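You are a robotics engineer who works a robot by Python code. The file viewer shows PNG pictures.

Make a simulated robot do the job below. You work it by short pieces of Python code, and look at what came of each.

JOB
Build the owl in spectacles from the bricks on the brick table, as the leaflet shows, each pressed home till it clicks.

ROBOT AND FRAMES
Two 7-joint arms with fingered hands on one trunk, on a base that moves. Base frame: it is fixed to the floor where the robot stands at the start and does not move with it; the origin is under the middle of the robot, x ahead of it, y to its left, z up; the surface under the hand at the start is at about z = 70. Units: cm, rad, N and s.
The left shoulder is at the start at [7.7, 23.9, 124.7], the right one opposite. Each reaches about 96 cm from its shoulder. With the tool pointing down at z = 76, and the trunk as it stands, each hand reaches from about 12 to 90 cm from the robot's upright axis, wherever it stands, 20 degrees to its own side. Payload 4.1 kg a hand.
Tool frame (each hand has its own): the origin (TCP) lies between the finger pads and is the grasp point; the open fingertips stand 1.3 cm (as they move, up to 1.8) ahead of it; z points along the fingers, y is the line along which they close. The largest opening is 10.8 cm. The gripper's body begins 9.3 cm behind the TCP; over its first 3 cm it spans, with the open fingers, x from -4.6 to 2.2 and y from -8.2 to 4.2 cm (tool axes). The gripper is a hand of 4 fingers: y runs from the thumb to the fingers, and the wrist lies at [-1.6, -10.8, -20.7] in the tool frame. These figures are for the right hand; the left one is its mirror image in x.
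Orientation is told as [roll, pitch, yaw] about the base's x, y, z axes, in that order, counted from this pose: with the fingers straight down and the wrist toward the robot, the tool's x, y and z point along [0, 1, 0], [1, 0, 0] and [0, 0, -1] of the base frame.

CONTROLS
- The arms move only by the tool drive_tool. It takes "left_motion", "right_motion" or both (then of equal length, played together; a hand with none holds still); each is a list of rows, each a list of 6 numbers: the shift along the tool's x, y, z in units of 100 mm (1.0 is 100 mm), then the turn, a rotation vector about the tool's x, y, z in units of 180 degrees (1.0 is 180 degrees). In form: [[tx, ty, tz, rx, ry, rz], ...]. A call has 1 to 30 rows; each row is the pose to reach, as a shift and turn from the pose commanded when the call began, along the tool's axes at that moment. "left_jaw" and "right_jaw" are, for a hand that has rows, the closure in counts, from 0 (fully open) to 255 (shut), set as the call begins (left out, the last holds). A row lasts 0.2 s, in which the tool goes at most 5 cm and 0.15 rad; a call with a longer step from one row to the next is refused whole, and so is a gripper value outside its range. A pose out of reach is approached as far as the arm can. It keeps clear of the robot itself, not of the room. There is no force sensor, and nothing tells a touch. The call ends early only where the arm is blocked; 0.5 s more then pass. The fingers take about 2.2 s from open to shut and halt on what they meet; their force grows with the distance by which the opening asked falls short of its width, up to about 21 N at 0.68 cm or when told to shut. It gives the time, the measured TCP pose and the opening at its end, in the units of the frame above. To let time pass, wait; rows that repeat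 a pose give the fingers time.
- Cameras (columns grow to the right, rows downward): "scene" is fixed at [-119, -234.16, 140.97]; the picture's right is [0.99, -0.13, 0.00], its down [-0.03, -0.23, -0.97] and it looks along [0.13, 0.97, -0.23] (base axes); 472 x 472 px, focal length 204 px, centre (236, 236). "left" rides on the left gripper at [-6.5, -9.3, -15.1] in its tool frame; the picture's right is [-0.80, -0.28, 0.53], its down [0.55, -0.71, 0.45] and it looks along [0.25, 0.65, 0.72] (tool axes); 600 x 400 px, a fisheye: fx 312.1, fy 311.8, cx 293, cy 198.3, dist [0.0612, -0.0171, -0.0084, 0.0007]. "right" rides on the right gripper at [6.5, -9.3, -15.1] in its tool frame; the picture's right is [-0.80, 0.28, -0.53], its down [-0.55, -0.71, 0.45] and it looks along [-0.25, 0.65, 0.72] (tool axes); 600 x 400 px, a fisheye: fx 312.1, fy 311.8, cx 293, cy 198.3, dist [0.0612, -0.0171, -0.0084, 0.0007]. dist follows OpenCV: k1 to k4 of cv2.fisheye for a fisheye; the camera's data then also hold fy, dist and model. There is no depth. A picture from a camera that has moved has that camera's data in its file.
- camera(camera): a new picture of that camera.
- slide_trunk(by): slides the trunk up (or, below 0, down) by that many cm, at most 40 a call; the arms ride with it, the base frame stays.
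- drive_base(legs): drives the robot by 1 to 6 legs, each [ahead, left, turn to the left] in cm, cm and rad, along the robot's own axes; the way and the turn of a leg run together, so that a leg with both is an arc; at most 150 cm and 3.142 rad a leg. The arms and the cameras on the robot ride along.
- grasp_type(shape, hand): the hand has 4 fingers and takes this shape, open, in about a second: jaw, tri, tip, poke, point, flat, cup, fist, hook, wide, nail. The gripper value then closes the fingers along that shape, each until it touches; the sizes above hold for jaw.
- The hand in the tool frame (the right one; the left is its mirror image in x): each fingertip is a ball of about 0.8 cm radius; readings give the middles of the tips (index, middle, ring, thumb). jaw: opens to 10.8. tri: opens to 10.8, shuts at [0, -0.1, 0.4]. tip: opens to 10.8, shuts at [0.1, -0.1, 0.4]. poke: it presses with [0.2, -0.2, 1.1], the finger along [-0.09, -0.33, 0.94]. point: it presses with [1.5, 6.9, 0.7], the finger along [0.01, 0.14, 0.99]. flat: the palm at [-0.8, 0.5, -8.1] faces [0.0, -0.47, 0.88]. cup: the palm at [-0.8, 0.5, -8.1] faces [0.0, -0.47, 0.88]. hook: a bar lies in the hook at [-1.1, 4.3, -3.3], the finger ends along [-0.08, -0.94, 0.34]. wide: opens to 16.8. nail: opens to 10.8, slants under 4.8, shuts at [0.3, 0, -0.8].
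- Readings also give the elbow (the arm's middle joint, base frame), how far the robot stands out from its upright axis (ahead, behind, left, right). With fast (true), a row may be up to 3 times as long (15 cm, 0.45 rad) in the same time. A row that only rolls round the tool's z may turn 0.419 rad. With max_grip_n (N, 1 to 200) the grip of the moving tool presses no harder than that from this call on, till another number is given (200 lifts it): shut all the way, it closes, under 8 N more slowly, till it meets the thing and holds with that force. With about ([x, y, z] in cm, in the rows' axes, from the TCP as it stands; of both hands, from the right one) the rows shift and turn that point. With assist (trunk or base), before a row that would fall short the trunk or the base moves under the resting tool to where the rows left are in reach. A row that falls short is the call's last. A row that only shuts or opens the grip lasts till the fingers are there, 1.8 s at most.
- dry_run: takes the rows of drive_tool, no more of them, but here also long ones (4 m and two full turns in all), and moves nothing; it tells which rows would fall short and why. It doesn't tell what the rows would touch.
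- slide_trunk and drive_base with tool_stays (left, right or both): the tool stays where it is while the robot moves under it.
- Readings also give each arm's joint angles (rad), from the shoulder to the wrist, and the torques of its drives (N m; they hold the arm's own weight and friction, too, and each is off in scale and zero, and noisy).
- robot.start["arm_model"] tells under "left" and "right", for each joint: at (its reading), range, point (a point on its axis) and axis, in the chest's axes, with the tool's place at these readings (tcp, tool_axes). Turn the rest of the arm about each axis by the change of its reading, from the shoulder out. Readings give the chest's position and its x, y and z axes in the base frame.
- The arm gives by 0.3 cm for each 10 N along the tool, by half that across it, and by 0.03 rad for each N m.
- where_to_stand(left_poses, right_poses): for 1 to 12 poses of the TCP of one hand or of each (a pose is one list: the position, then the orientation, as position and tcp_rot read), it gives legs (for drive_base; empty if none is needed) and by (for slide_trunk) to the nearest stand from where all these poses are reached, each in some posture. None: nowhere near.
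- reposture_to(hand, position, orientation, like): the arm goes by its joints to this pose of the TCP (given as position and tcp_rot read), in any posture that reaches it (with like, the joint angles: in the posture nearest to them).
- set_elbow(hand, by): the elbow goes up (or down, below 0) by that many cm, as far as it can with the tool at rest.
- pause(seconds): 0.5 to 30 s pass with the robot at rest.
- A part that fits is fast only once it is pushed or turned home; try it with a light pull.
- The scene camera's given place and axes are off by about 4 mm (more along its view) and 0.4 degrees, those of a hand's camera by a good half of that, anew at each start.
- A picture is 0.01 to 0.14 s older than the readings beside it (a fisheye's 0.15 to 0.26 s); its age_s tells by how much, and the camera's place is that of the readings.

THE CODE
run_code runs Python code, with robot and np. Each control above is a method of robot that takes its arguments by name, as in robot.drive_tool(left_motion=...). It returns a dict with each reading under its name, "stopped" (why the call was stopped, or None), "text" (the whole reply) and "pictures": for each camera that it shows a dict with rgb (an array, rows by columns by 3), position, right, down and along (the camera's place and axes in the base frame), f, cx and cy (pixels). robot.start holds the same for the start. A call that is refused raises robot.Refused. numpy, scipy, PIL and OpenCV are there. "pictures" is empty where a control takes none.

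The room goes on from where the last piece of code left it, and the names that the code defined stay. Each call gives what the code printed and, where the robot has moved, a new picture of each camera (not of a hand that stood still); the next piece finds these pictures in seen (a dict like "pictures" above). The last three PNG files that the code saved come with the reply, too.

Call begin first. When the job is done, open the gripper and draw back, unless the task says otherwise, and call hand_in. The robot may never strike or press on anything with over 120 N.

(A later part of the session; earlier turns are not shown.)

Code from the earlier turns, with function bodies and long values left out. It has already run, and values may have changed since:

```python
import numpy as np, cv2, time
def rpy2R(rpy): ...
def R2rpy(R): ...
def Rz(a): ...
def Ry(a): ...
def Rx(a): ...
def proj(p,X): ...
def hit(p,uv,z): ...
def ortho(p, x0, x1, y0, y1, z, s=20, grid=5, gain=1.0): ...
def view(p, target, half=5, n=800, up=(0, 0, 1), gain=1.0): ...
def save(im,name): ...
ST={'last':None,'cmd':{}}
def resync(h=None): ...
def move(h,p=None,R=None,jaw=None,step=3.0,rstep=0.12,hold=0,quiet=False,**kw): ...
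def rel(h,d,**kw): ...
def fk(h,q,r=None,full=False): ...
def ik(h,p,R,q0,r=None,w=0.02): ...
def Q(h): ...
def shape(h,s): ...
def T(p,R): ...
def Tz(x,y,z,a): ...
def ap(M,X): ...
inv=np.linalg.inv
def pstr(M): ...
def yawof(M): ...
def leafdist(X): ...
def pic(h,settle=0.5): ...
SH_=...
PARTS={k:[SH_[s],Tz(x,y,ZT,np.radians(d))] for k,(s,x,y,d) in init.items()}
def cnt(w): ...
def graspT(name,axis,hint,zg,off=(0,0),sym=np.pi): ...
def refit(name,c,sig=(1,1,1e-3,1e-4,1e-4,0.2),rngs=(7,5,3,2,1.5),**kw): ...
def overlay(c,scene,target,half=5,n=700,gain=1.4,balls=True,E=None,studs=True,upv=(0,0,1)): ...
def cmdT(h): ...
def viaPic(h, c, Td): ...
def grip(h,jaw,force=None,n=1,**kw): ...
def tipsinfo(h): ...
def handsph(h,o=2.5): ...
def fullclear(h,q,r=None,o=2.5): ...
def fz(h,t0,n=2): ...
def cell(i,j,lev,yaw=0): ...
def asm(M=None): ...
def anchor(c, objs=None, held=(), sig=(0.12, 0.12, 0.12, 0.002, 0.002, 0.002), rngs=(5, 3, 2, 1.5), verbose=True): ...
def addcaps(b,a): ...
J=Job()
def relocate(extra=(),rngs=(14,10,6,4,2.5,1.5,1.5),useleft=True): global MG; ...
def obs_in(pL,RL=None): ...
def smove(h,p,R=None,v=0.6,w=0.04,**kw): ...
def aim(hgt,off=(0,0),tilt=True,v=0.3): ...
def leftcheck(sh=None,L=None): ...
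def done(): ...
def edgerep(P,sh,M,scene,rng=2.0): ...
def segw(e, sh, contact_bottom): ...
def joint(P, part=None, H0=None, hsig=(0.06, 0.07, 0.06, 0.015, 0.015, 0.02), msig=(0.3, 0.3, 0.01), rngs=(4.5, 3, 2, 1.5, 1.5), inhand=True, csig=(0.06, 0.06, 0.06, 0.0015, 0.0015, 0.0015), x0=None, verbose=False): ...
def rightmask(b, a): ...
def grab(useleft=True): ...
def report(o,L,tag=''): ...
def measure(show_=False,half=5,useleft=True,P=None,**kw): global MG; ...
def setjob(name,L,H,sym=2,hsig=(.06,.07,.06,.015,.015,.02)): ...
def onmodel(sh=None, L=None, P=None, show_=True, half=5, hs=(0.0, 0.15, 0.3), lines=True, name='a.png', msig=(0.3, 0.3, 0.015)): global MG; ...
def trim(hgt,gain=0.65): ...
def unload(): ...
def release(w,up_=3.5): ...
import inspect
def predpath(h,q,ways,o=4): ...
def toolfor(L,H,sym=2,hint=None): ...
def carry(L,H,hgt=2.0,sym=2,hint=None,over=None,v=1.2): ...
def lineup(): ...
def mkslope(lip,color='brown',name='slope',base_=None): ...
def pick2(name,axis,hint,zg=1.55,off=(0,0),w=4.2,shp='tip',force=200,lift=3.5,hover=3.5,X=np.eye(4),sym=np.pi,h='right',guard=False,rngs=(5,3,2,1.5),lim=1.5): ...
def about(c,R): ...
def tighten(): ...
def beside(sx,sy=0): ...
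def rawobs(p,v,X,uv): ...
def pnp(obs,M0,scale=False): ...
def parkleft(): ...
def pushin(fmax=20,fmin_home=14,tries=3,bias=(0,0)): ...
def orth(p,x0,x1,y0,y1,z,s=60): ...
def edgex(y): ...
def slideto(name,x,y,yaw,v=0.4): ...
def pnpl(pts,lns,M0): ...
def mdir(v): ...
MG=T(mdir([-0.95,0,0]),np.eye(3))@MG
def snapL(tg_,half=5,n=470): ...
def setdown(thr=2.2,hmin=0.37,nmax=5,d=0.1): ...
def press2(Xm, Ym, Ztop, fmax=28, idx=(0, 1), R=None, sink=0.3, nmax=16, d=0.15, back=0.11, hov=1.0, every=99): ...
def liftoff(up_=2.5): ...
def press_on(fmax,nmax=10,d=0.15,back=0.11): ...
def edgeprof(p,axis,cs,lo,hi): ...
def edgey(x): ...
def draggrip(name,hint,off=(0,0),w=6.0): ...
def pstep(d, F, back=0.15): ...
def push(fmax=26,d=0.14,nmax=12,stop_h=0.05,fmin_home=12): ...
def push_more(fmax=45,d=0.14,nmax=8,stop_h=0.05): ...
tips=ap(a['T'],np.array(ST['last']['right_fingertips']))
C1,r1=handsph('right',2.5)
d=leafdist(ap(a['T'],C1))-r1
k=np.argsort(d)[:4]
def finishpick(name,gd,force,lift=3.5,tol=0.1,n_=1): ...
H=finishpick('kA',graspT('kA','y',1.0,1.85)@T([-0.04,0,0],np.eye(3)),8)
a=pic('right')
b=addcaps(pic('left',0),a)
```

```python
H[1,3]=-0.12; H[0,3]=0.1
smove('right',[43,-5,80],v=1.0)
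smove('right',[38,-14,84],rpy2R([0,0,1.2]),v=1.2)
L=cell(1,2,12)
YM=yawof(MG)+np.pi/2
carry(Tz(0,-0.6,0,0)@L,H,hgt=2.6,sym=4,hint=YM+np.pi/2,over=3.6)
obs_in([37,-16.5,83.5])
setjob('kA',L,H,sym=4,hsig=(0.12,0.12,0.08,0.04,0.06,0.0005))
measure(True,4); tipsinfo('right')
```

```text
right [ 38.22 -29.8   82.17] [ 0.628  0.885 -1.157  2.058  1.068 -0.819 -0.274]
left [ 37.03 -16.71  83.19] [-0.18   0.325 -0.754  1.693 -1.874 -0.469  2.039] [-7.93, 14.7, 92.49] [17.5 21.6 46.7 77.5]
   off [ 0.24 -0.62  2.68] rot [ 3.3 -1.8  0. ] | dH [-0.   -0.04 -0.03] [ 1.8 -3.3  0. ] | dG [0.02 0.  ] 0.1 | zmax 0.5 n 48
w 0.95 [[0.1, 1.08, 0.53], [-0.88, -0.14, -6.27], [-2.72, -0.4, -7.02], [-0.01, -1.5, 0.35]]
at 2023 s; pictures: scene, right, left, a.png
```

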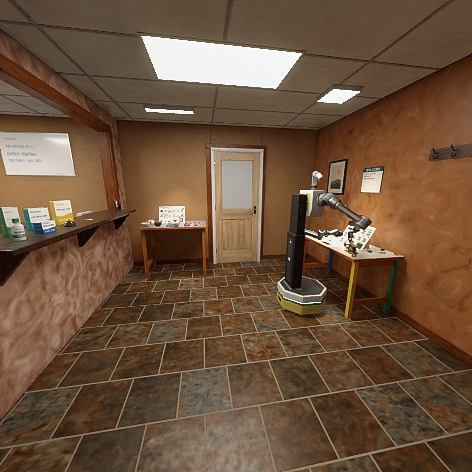

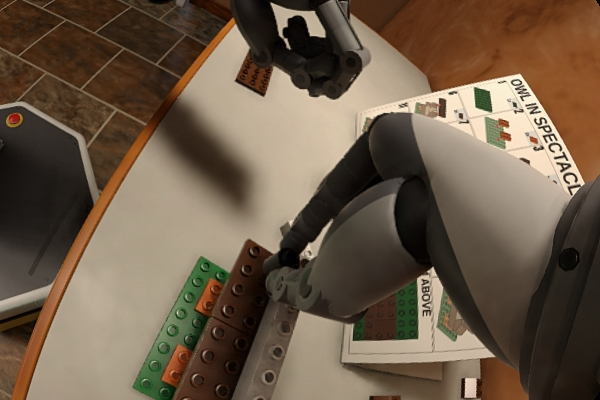

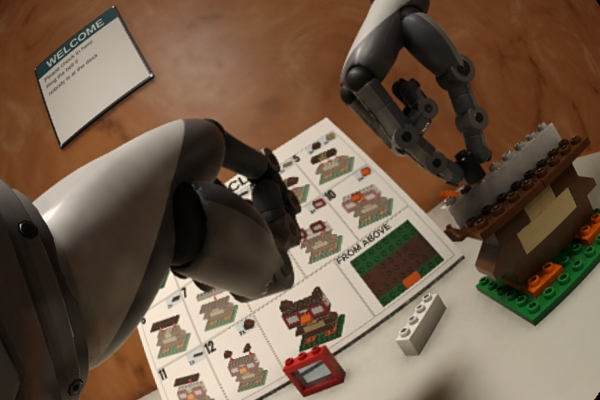

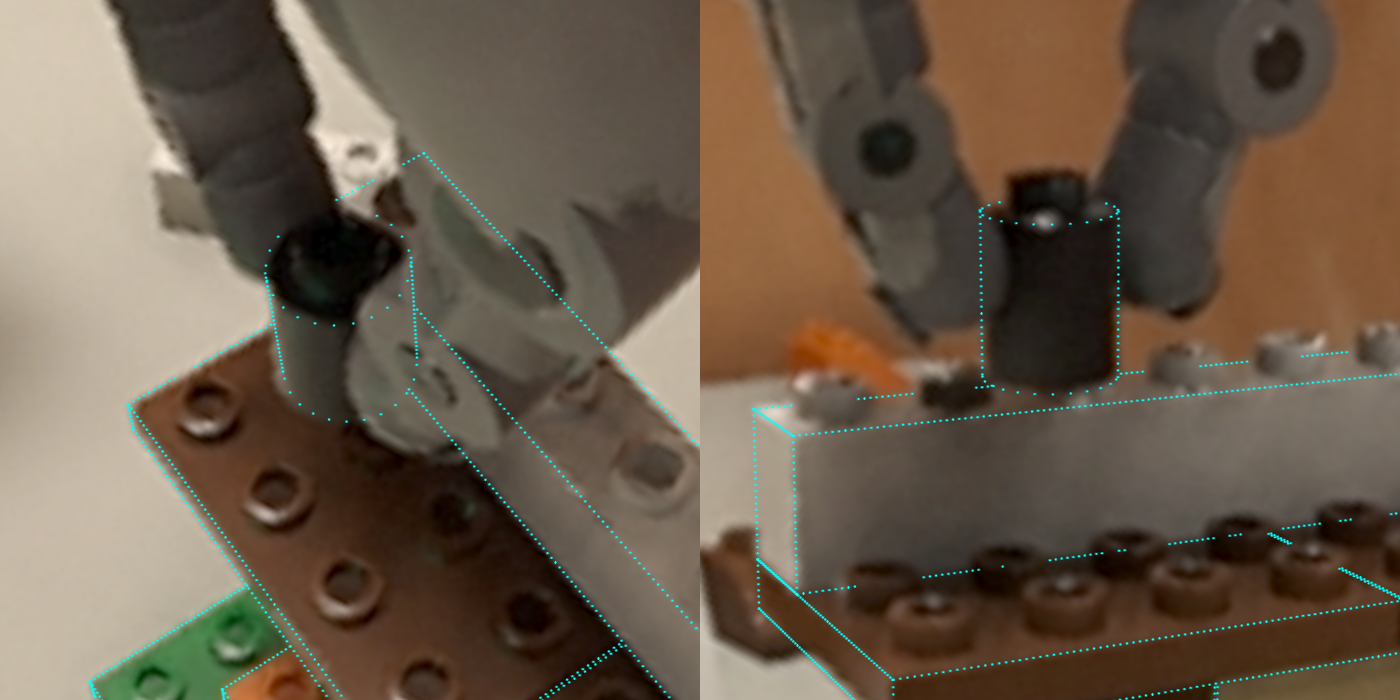

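```python
J.H0=J.H; J.hsig=(0.05,0.05,0.04,0.02,0.03,0.0005)
aim(1.5,off=(0,-0.35)); measure()
aim(0.7,off=(0,-0.25)); measure()
aim(0.56,off=(0,-0.08)); measure()
save(np.hstack([overlay(p,asm()+[(J.sh,J.Mh)],J.Mh[:3,3]+[0,0,0.6],3,700,gain=2.4,balls=False,studs=True) for p in J.P]),'a.png')
```

```text
off [-0.18 -0.4   1.48] rot [ 0.5 -0.3 -0. ] | dH [-0.01  0.01 -0.  ] [ 0.2 -0.3  0. ] | dG [ 0.01 -0.  ] -0.1 | zmax 0.6 n 45
   off [ 0.01 -0.26  0.64] rot [-0.5 -0.1  0. ] | dH [-0.01  0.01 -0.01] [0.2 0.1 0. ] | dG [-0.01 -0.01] -0.0 | zmax 0.4 n 44
   off [ 0.01 -0.18  0.66] rot [0.4 0.2 0.5] | dH [ 0.02  0.03 -0.01] [ 0.3 -0.3  0. ] | dG [0.06 0.05] -0.4 | zmax 0.6 n 39
at 2029 s; pictures: scene, right, a.png
```

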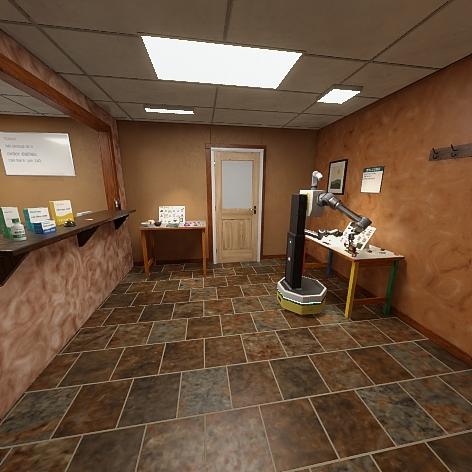

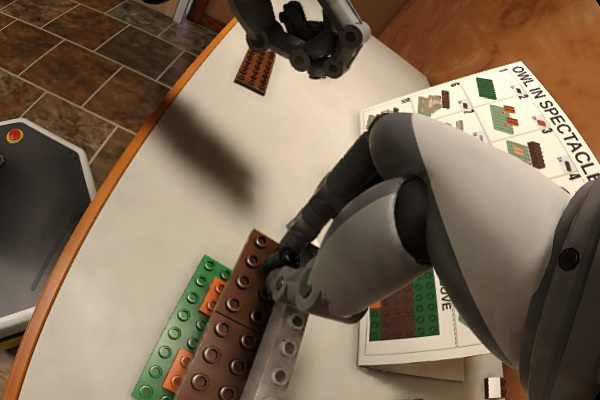

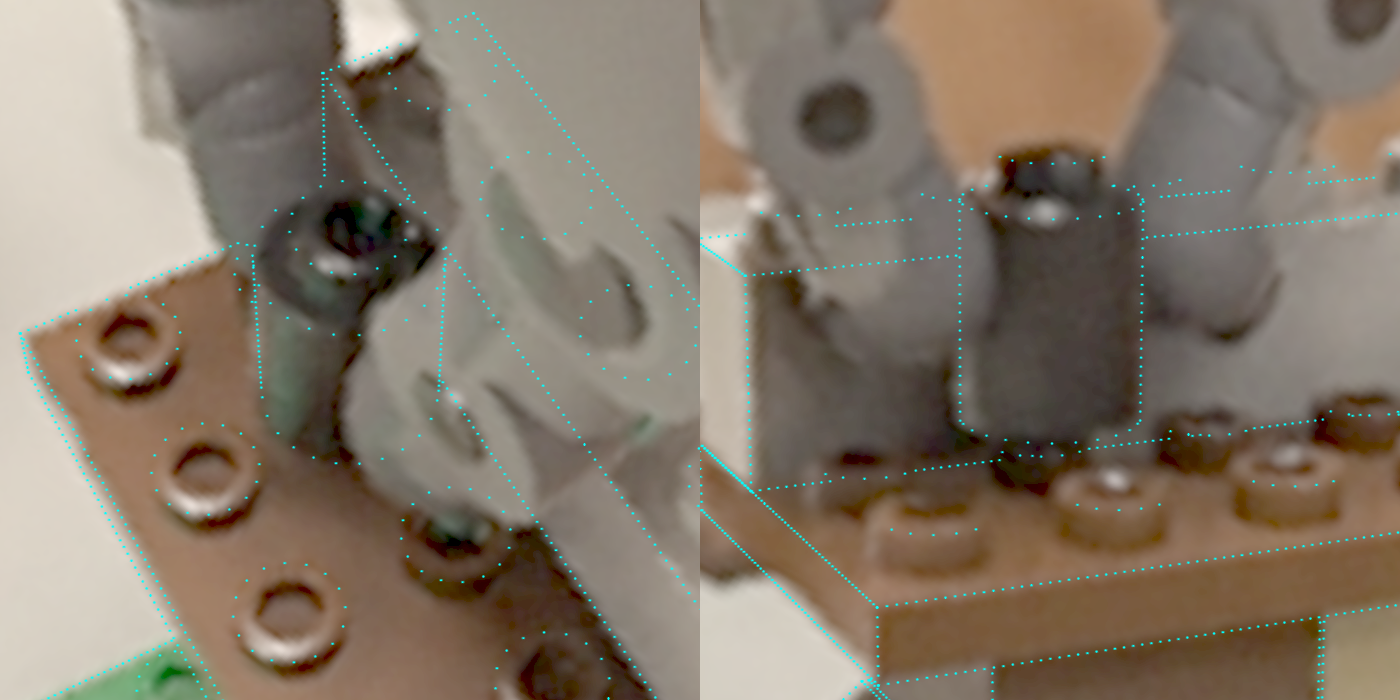

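```python
def aimR(hgt,off,Rm,v=0.25):
    Md=MG@T([off[0],off[1],hgt],np.eye(3))@J.L@T([0,0,0],Rm); D=Md@inv(J.Mh)
    M=D@cmdT('right'); smove('right',M[:3,3],M[:3,:3],v=v,w=0.03); J.Mh=D@J.Mh
print(pstr(inv(MG@J.L)@J.Mh))
Rm=Rx(np.radians(3.5))@Rz(np.radians(-4))
aimR(0.58,(0,-0.1),Rm); measure()
aimR(0.5,(0.3*J.err[0],-0.03),Rm); measure()
save(np.hstack([overlay(p,asm()+[(J.sh,J.Mh)],J.Mh[:3,3]+[0,0,0.6],3,700,gain=2.4,balls=False,studs=True) for p in J.P]),'a.png')
```

```text
[-0.179 -0.012 0.660 | 0.2 -0.4 0.51]
   off [ 0.05 -0.12  0.61] rot [-0.3  3.2 -4. ] | dH [ 0.03  0.03 -0.  ] [ 0.2 -0.2  0. ] | dG [0.01 0.  ] -0.0 | zmax 0.7 n 47
   off [ 0.03 -0.12  0.48] rot [-0.3  3.4 -3.9] | dH [ 0.03  0.03 -0.  ] [ 0.5 -0.3  0. ] | dG [-0.   -0.04] -0.0 | zmax 0.3 n 39
at 2032 s; pictures: scene, right, a.png
```

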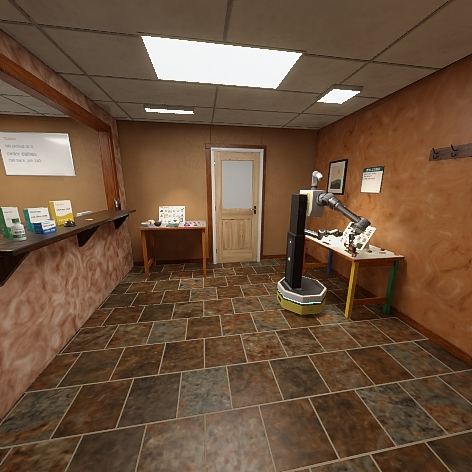

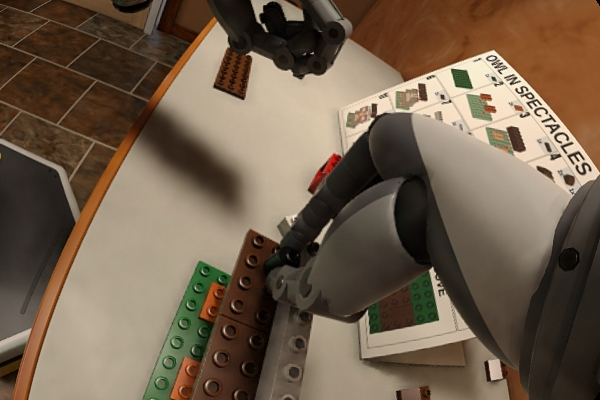

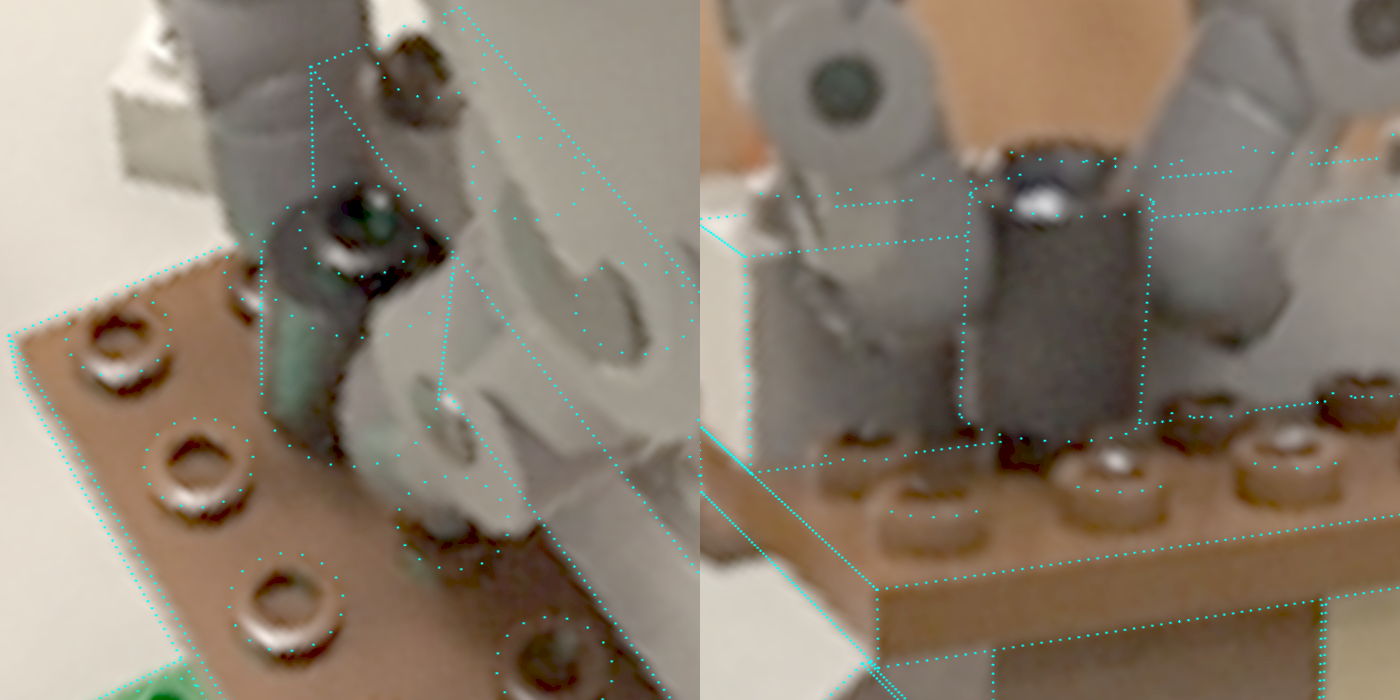

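```python
rel('right',mdir([-0.02,0.1,0]),quiet=True); measure()
setdown(thr=3.0,hmin=0.25,nmax=4)
save(np.hstack([overlay(p,asm()+[(J.sh,J.Mh)],J.Mh[:3,3]+[0,0,0.6],3,700,gain=2.4,balls=False,studs=True) for p in J.P]),'a.png')
```

```text
off [ 0.02 -0.13  0.46] rot [-0.   3.3 -3.3] | dH [0.03 0.04 0.01] [ 0.6 -0.6  0. ] | dG [0.12 0.06] -0.5 | zmax 1.2 n 37
F [-0.5  0.5  2.6]   off [ 0.03 -0.13  0.41] rot [-0.6  3.5 -3.3] | dH [0.02 0.03 0.01] [ 0.4 -0.   0. ] | dG [-0.01  0.03] -0.0 | zmax 1.3 n 29
F [-1.3  0.4  5.2]   off [-0.02 -0.14  0.36] rot [-0.5  3.3 -3.2] | dH [0.03 0.06 0.  ] [ 0.6 -0.1  0. ] | dG [-0.03  0.04] -0.0 | zmax 0.8 n 42
at 2038 s; pictures: scene, a.png
```

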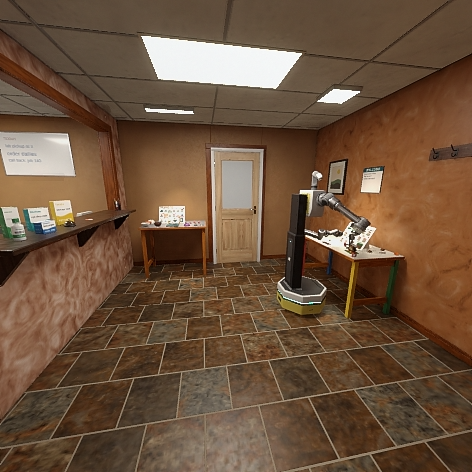

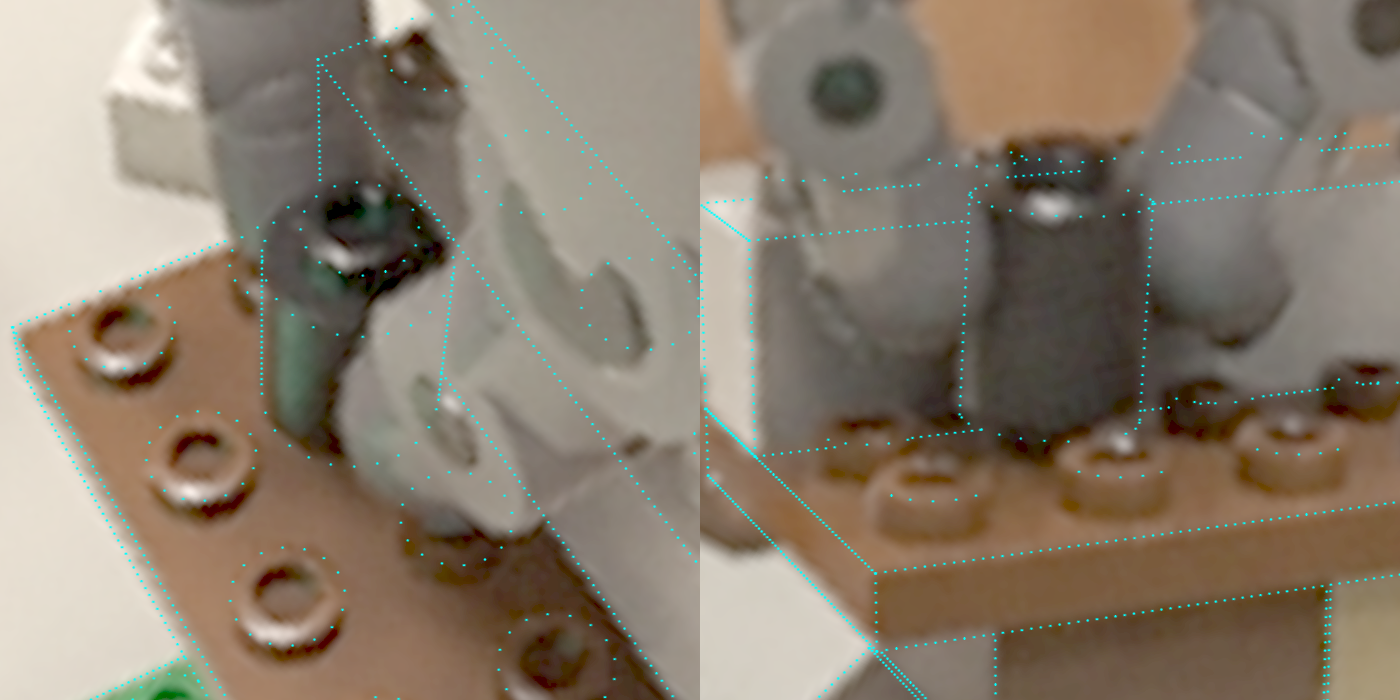

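```python
J.hsig=(0.06,0.06,0.1,0.03,0.06,0.0005)
push_more(fmax=9,nmax=4,d=0.1)
save(np.hstack([overlay(p,asm()+[(J.sh,J.Mh)],J.Mh[:3,3]+[0,0,0.6],3,700,gain=2.4,balls=False,studs=True) for p in J.P]),'a.png')
```

```text
F [-2.4  0.2  6.9]   off [ 0.03 -0.12  0.38] rot [-0.2  3.6 -3.3] | dH [ 0.03  0.02 -0.02] [ 0.4 -0.4  0. ] | dG [0.01 0.01] -0.0 | zmax 0.8 n 48
F [-2.3  0.4  8.1]   off [ 0.02 -0.12  0.38] rot [ 0.7  3.3 -3.4] | dH [-0.   -0.   -0.03] [ 0.2 -0.9 -0. ] | dG [ 0.03 -0.05] 0.0 | zmax 0.5 n 44
F [-2.8 -0.4  9.4]   off [ 0.02 -0.15  0.4 ] rot [ 3.6  2.9 -3.6] | dH [ 0.01 -0.   -0.04] [ 0.3 -2.9 -0. ] | dG [0.01 0.  ] -0.0 | zmax 0.4 n 39
at 2044 s; pictures: scene, a.png
```

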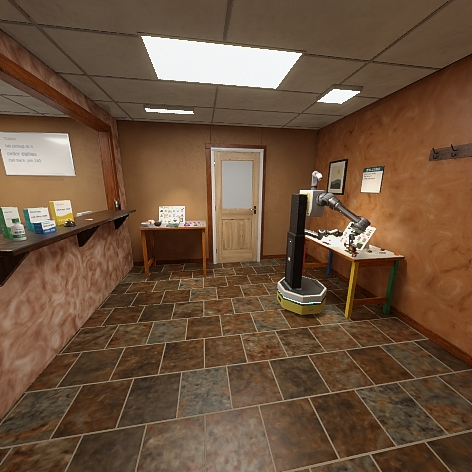

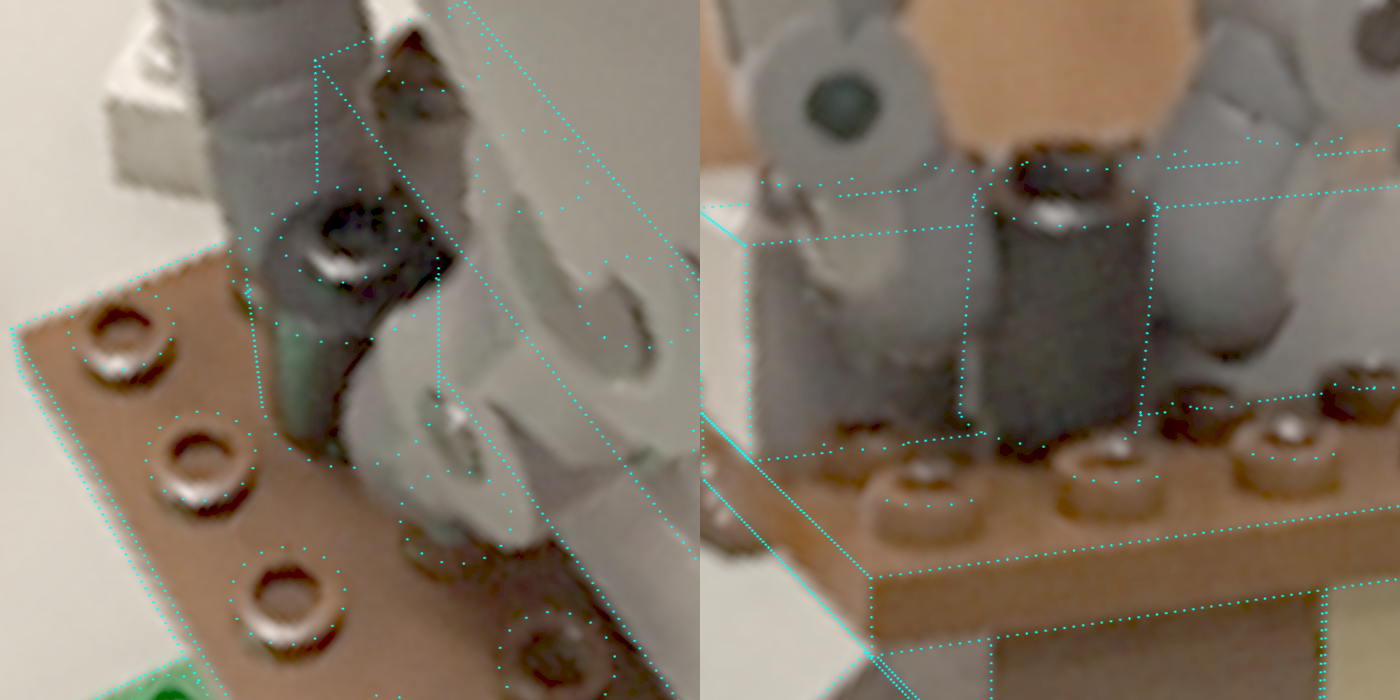

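```python
rel('right',[0,0,0.42],quiet=True,tol=2.5,step=0.25); print(fz('right',J.t0).round(1))
a=pic('right'); b=addcaps(pic('left',0),a); aa=anchor(a,held=[(J.sh,J.Mh)]); bb=anchor(b,held=[(J.sh,J.Mh)])
tg=(MG@J.L)[:3,3]+[0,0,1.4]
vs=[view(p,tg,2.4,800,gain=3.0) for p in (aa,bb)]
save(np.hstack([v['rgb'] for v in vs]),'a.png')
for v in vs: print(np.round(proj(v,ap(MG@J.L,np.array([[0,0,0.4],[0,0,0.5],[0,0,2.42],[0,0,2.82]]))),0).tolist())
print('tips',ap(inv(MG@cell(1,2,12))@aa['T'],np.array(ST['last']['right_fingertips']))[[0,3]].round(2))
```

```text
[-0.1 -0.4  0.3]
 anchor right shift at model [ 0.046 -0.048 -0.049] rot [-0.09 -0.1  -0.07] n 456 med 0.18
 anchor left shift at model [ 0.019  0.005 -0.009] rot [0.03 0.06 0.01] n 1367 med 0.18
[[399.0, 500.0], [399.0, 490.0], [399.0, 288.0], [399.0, 242.0]]
[[399.0, 559.0], [399.0, 543.0], [399.0, 233.0], [399.0, 167.0]]
tips [[-1.06  0.05  1.85]
 [ 1.62 -0.06  1.64]]
at 2046 s; pictures: scene, a.png
```

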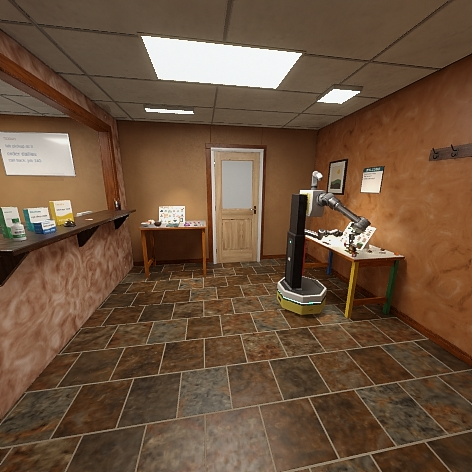

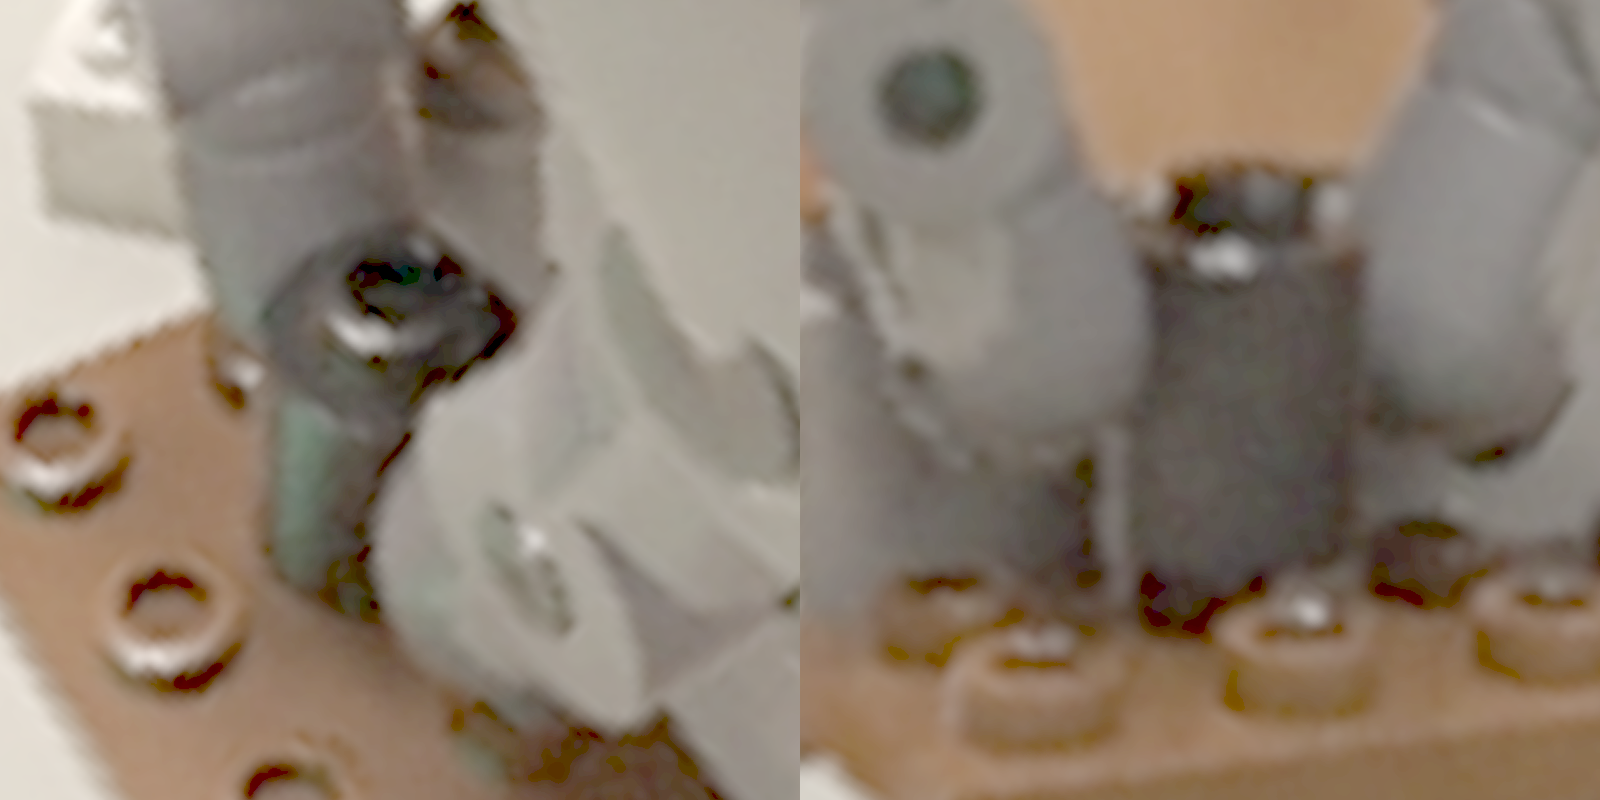

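```python
Mk=MG@T([0.07,-0.12,0.42],np.eye(3))@J.L@T([0,0,0],Rx(0.035)@Ry(0.05)@Rz(np.radians(-3.4)))
print(pstr(inv(MG@J.L)@Mk), pstr(inv(MG@J.L)@J.Mh))
# upright: turn about the round's top so the fingers do not go further back
Mtop=ap(MG@cell(1,2,12),np.array([0.16,-0.17,1.8]))
D=about(Mtop,MG[:3,:3]@Rx(np.radians(-1.0))@Ry(np.radians(-2.5))@MG[:3,:3].T); D[:3,3]+=mdir([-0.15,-0.03,0.0])
rel('right',[0,0,0.1],quiet=True)
M=D@cmdT('right'); smove('right',M[:3,3],M[:3,:3],v=0.15,w=0.02)
for i in range(4):
    rel('right',[0,0,-0.08],quiet=True); F=fz('right',J.t0,2); print(F.round(1))
    if F[2]>1.2: break
grip('right',cnt(2.2),force=200,n=3)
rel('right',mdir([0,-0.34,0.1]),quiet=True,step=0.15)
a=pic('right'); b=addcaps(pic('left',0),a); aa=anchor(a,held=[(J.sh,J.Mh)]); bb=anchor(b,held=[(J.sh,J.Mh)])
vs=[view(p,tg,2.4,800,gain=3.0) for p in (aa,bb)]
save(np.hstack([v['rgb'] for v in vs]),'a.png')
for v in vs: print(np.round(proj(v,ap(MG@J.L,np.array([[0,0,0.4],[0,0,2.32],[0,0,2.72]]))),0).tolist())
print('tips',ap(inv(MG@cell(1,2,12))@aa['T'],np.array(ST['last']['right_fingertips']))[[0,3]].round(2))
```

```text
[-0.120 -0.070 0.420 | 1.8 3.0 -3.30] [-0.147 -0.019 0.398 | 3.1 -3.5 -3.69]
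[ 0.  -0.2 -0.1]
[-0.6  0.2  2. ]
 anchor right shift at model [-0.09  -0.076 -0.106] rot [-0.11 -0.07  0.1 ] n 467 med 0.21
 anchor left shift at model [-0.03  -0.022 -0.014] rot [-0.04  0.1   0.11] n 1388 med 0.20
[[399.0, 494.0], [399.0, 305.0], [399.0, 261.0]]
[[399.0, 559.0], [399.0, 250.0], [399.0, 184.0]]
tips [[-1.98 -0.14  1.84]
 [ 1.87 -0.36  1.77]]
at 2054 s; pictures: scene, right, a.png
```

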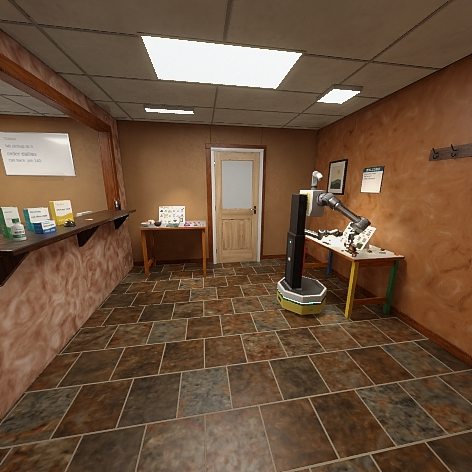

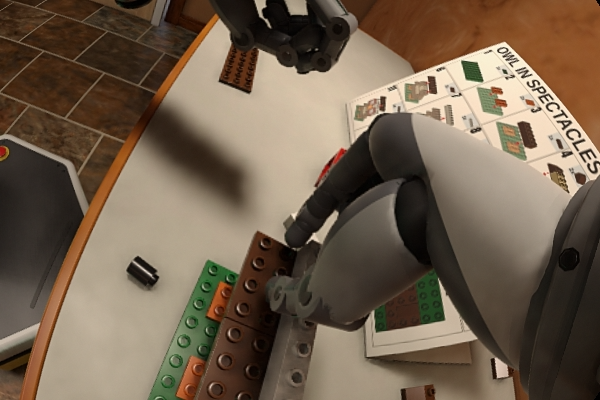

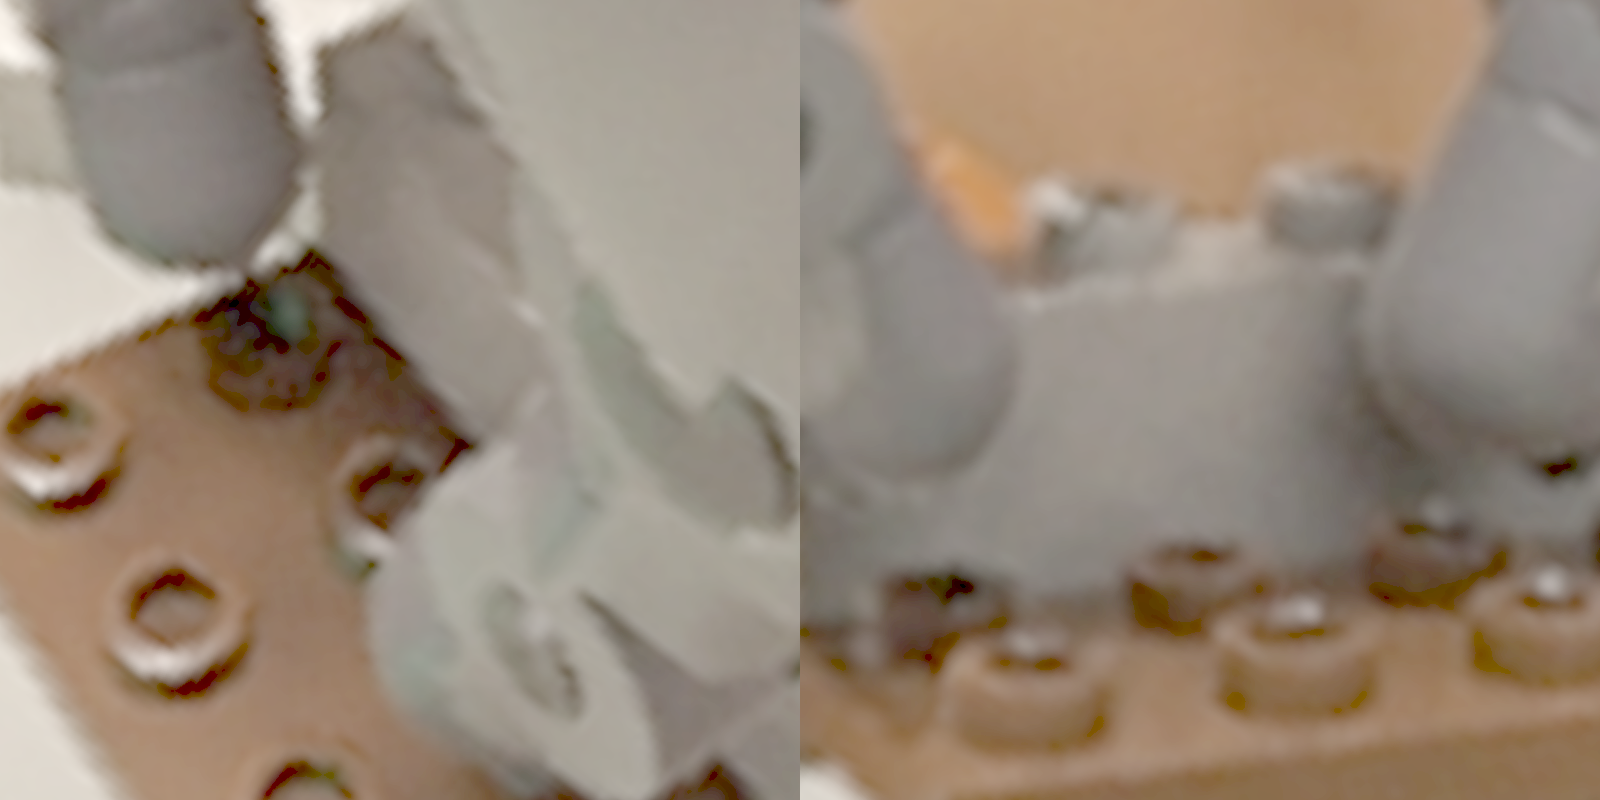

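```python
a=pic('right'); print(hit(seen['right'],np.array([143.,272.]),70.78))
print(hit(a,np.array([143.,272.]),70.78))
pk=np.ravel(hit(a,np.array([143.,272.]),70.78))
save(np.hstack([view(a,pk,5,600,gain=1.5)['rgb'],np.array(ortho(a,pk[0]-6,pk[0]+6,pk[1]-6,pk[1]+6,70.78,s=50,grid=2))]),'a.png')
```

```text
[ 30.90448487 -29.81585896  70.78      ]
[ 30.94735897 -29.82133124  70.78      ]
at 2054 s; pictures: scene, a.png
```

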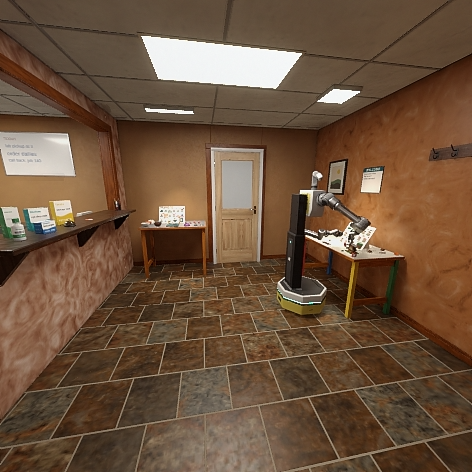

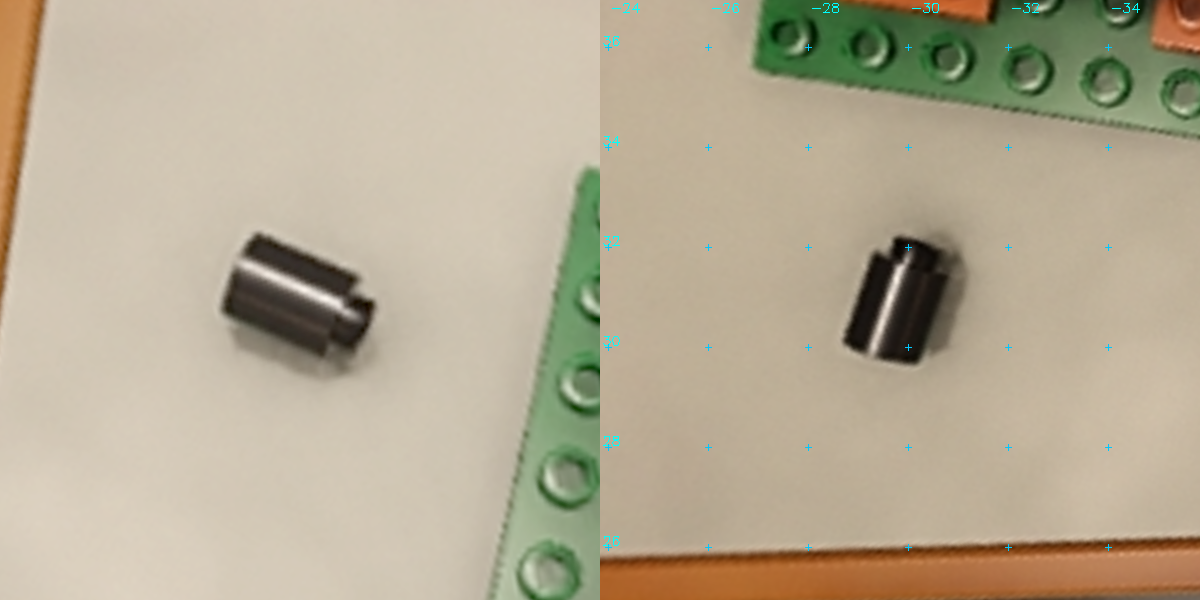

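```python
smove('right',ST['cmd']['right'][0]+mdir([0,-0.5,0])+[0,0,4],v=0.7)
P=relocate(rngs=(4,2.5,1.5,1.5))
parkleft()
def leanR(psi,th): return rpy2R([0,0,psi])@Ry(th)
for psi in [0,0.35,0.7]:
    print('psi',psi)
    predpath('right',np.array([0.2,0.4,-0.9,1.9,-0.1,-1.2,0.8]),[]) 
    q=np.array([0.2,0.4,-0.9,1.9,-0.1,-1.2,0.8])
    for th in [0,45,0,-45]:
        q,e=ik('right',np.array([33,-12,71.3]),leanR(psi,np.radians(th)),q); pts=fk('right',q,None,True)[2]
        print(th,q.round(2),round(e,2),np.round(fullclear('right',q),1),np.round(pts[5],0))
```

```text
model moved [0.02 0.03 0.  ] -0.39 [39.271 -33.912 69.999 | 0.0 -0.0 -98.77]
left [-0.822  1.122 -0.096  2.246 -0.328 -0.419  1.312]
psi 0
0 [ 0.11  0.02 -1.09  1.56 -0.49 -1.32  1.2 ] 0.0 [13.2 24.6 47.5 82.6] [ 22. -14.  92.]
45 [-0.06  0.22 -0.91  1.63 -0.17 -0.47  1.35] 0.0 [13.  25.5 47.5 79.1] [ 22. -28.  85.]
0 [ 0.06 -0.02 -1.03  1.55 -0.54 -1.28  1.13] 0.0 [13.2 24.6 47.5 82.5] [ 22. -14.  92.]
-45 [ 0.3  -0.32 -1.19  0.87 -0.7  -1.73  1.04] 0.0 [12.9 25.1 47.4 78.1] [22.  1. 87.]
psi 0.35
0 [ 0.15  0.13 -1.11  1.65 -0.31 -1.16  0.91] 0.0 [13.4 24.5 47.7 83. ] [ 23. -17.  92.]
45 [ 0.2   0.41 -1.09  1.66  0.4  -0.41  1.  ] 0.0 [12.3 24.1 46.6 80.5] [ 28. -31.  85.]
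0 [ 0.24  0.2  -1.22  1.66 -0.26 -1.19  1.05] 0.0 [13.4 24.5 47.7 83.6] [ 23. -17.  92.]
-45 [ 0.37 -0.11 -1.48  1.17 -0.55 -1.67  0.95] 0.0 [13.9 26.2 48.4 77.9] [18. -3. 87.]
psi 0.7
0 [ 0.24  0.25 -1.16  1.71 -0.05 -1.02  0.64] 0.0 [14.  24.1 47.5 84.2] [ 26. -20.  92.]
45 [ 0.24  0.31 -0.83  1.6   1.1  -0.78  0.12] 0.0 [10.6 21.7 44.9 79.8] [ 35. -31.  85.]
0 [ 0.09  0.11 -0.97  1.7  -0.08 -1.04  0.36] 0.0 [14.  24.1 47.5 83.3] [ 26. -20.  92.]
-45 [ 0.18  0.   -1.32  1.33 -0.83 -1.31  0.62] 0.0 [15.  27.5 49.7 77.4] [16. -9. 87.]
at 2061 s; pictures: scene, right, left
```

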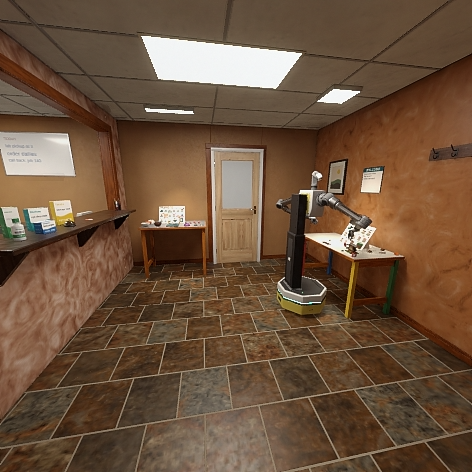

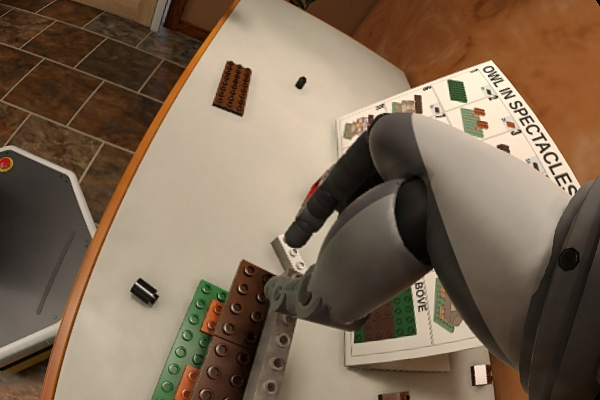

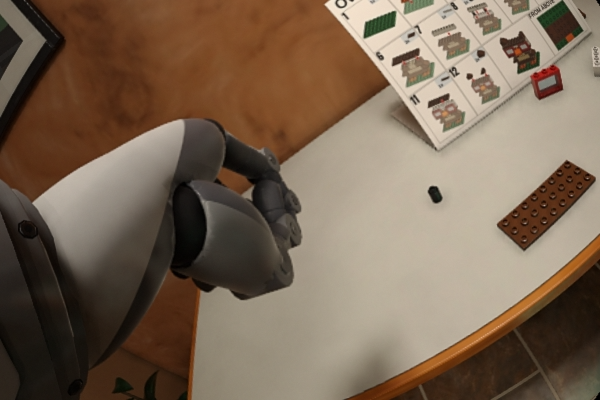

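```python
psi=np.radians(74); R0=leanR(psi,np.radians(-10))
grip('right',cnt(3.0),force=200,n=2)
smove('right',[31.5,-29.5,83],R0,v=1.0)
smove('right',[30.9,-29.75,74.5],R0,v=0.9); print(Q('right'))
a=pic('right')
save(np.array(ortho(a,27,35,-34,-26,70.78,s=100,grid=1)),'a.png')
```

```text
right t=2062 p [ 38.13 -29.82  83.97] rpy [0.078, -0.055, 1.368] err [0. 0. 0.] [0. 0. 0.] w 3.22
Traceback (most recent call last):
  File "code214", line 2, in <module>
    grip('right',cnt(3.0),force=200,n=2)
    ~~~~^^^^^^^^^^^^^^^^^^^^^^^^^^^^^^^^
  File "code29", line 8, in grip
    return play(h,[ST['cmd'][h]]*n,jaw=jaw,quiet=True,**kw)
  File "code19", line 11, in play
    resync(h); show(h); raise Short(str(r['stopped'])+' e=%.2f %.3f '%(e,ea)+str(extra))
                        ^^^^^^^^^^^^^^^^^^^^^^^^^^^^^^^^^^^^^^^^^^^^^^^^^^^^^^^^^^^^^^^^
Short: None e=0.33 1.305 {"right joints allow a turn about the tool's z of": [2.269, -4.189]}
at 2062 s; pictures: scene, right
```

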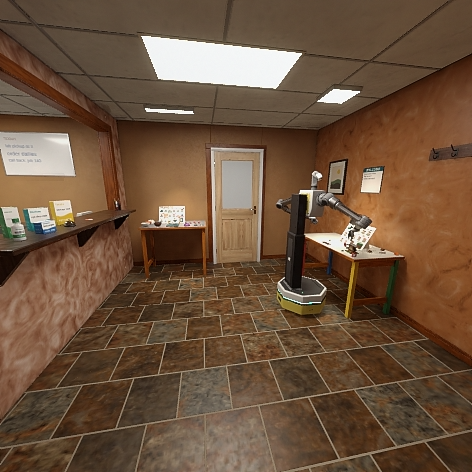

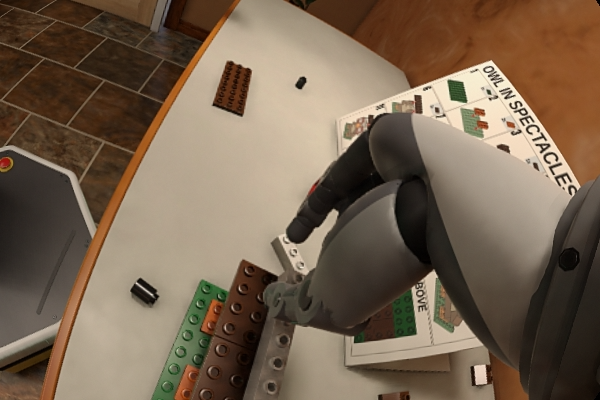

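```python
R0=np.array([[0,1,0],[1,0,0],[0,0,-1.]])
resync('right'); resync('left')
print(ST['cmd']['right'][0],R2rpy(ST['cmd']['right'][1]),ST['last']['right_tcp_rot'],R2rpy(ST['cmd']['left'][1]),ST['last']['left_tcp_rot'])
import dis,types
def gl(code):
    s={i.argval for i in dis.get_instructions(code) if i.opname in('LOAD_GLOBAL',)}
    for c in code.co_consts:
        if isinstance(c,types.CodeType): s|=gl(c)
    return s
used={}
for n,v in list(globals().items()):
    if inspect.isfunction(v) and v.__globals__ is globals():
        for k in gl(v.__code__):
            if k in globals() and not callable(globals()[k]) and not inspect.ismodule(globals()[k]): used.setdefault(k,[]).append(n)
for k,v in used.items(): print(k,v[:6])
```

```text
[ 38.13 -29.82  83.97] [ 0.078 -0.055  1.368] [0.078, -0.055, 1.368] [ 0.008 -0.295 -0.001] [0.008, -0.295, -0.001]
R0 ['rpy2R', 'R2rpy']
ST ['meas', 'resync', 'upd', 'rows_for', 'play', 'show']
LOG ['upd', 'logof']
robot ['play', 'dry', 'pic', 'trunk', 'base', 'repost']
PICS ['pic']
AM ['fk', 'ik', 'margin']
LO ['Lp', 'leaf', 'leafdist', 'leafhide', 'standd']
LU ['Lp', 'leaf', 'leafdist', 'leafhide', 'standd']
LV ['Lp', 'leaf', 'leafdist', 'leafhide']
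CAM ['viewpose', 'lookpose', 'nominal']
LP ['panel']
GAP ['box', 'slope']
PH ['box', 'slope', 'rnd', 'cell']
U ['box', 'slope', 'cell']
LIP ['slope']
SR ['occluded', 'draw']
SH ['occluded', 'draw']
GAM ['find_edges']
LN ['leafdist', 'leafhide']
CAX ['lookpose', 'nominal']
MNT ['srcs', 'bundle', 'correct', 'joint']
MNT0 ['correct']
PARTS ['graspT', 'others', 'refit', 'held0', 'setjob', 'nailpick']
ASG ['armsph']
psi ['Rl']
MG ['asm', 'anchor', 'setjob', 'aim', 'look', 'relocate']
ASM ['asm', 'relocate', 'seat', 'height1', 'done', 'joint']
J ['setjob', 'measure', 'showjob', 'aim', 'look', 'seat']
PP ['atP']
RLo ['obs_in']
PXB ['joint']
SH_ ['mkslope']
at 2062 s; pictures: none, as the robot has not moved
```

```python
ps=np.radians(74); Rk=leanR(ps,np.radians(-10)); print(R2rpy(Rk),Rk[:,2].round(2))
grip('right',cnt(3.0),force=200,n=2)
smove('right',[31.5,-29.5,83],Rk,v=1.0)
smove('right',[30.9,-29.75,74.5],Rk,v=0.9); print(Q('right'))
a=pic('right')
save(np.array(ortho(a,27,35,-34,-26,70.78,s=100,grid=1)),'a.png')
```

```text
[-0.17453293  0.          1.29154365] [ 0.17 -0.05 -0.98]
[ 0.255  0.784 -1.162  2.08   0.36  -0.782 -0.028]
at 2068 s; pictures: scene, right, a.png
```

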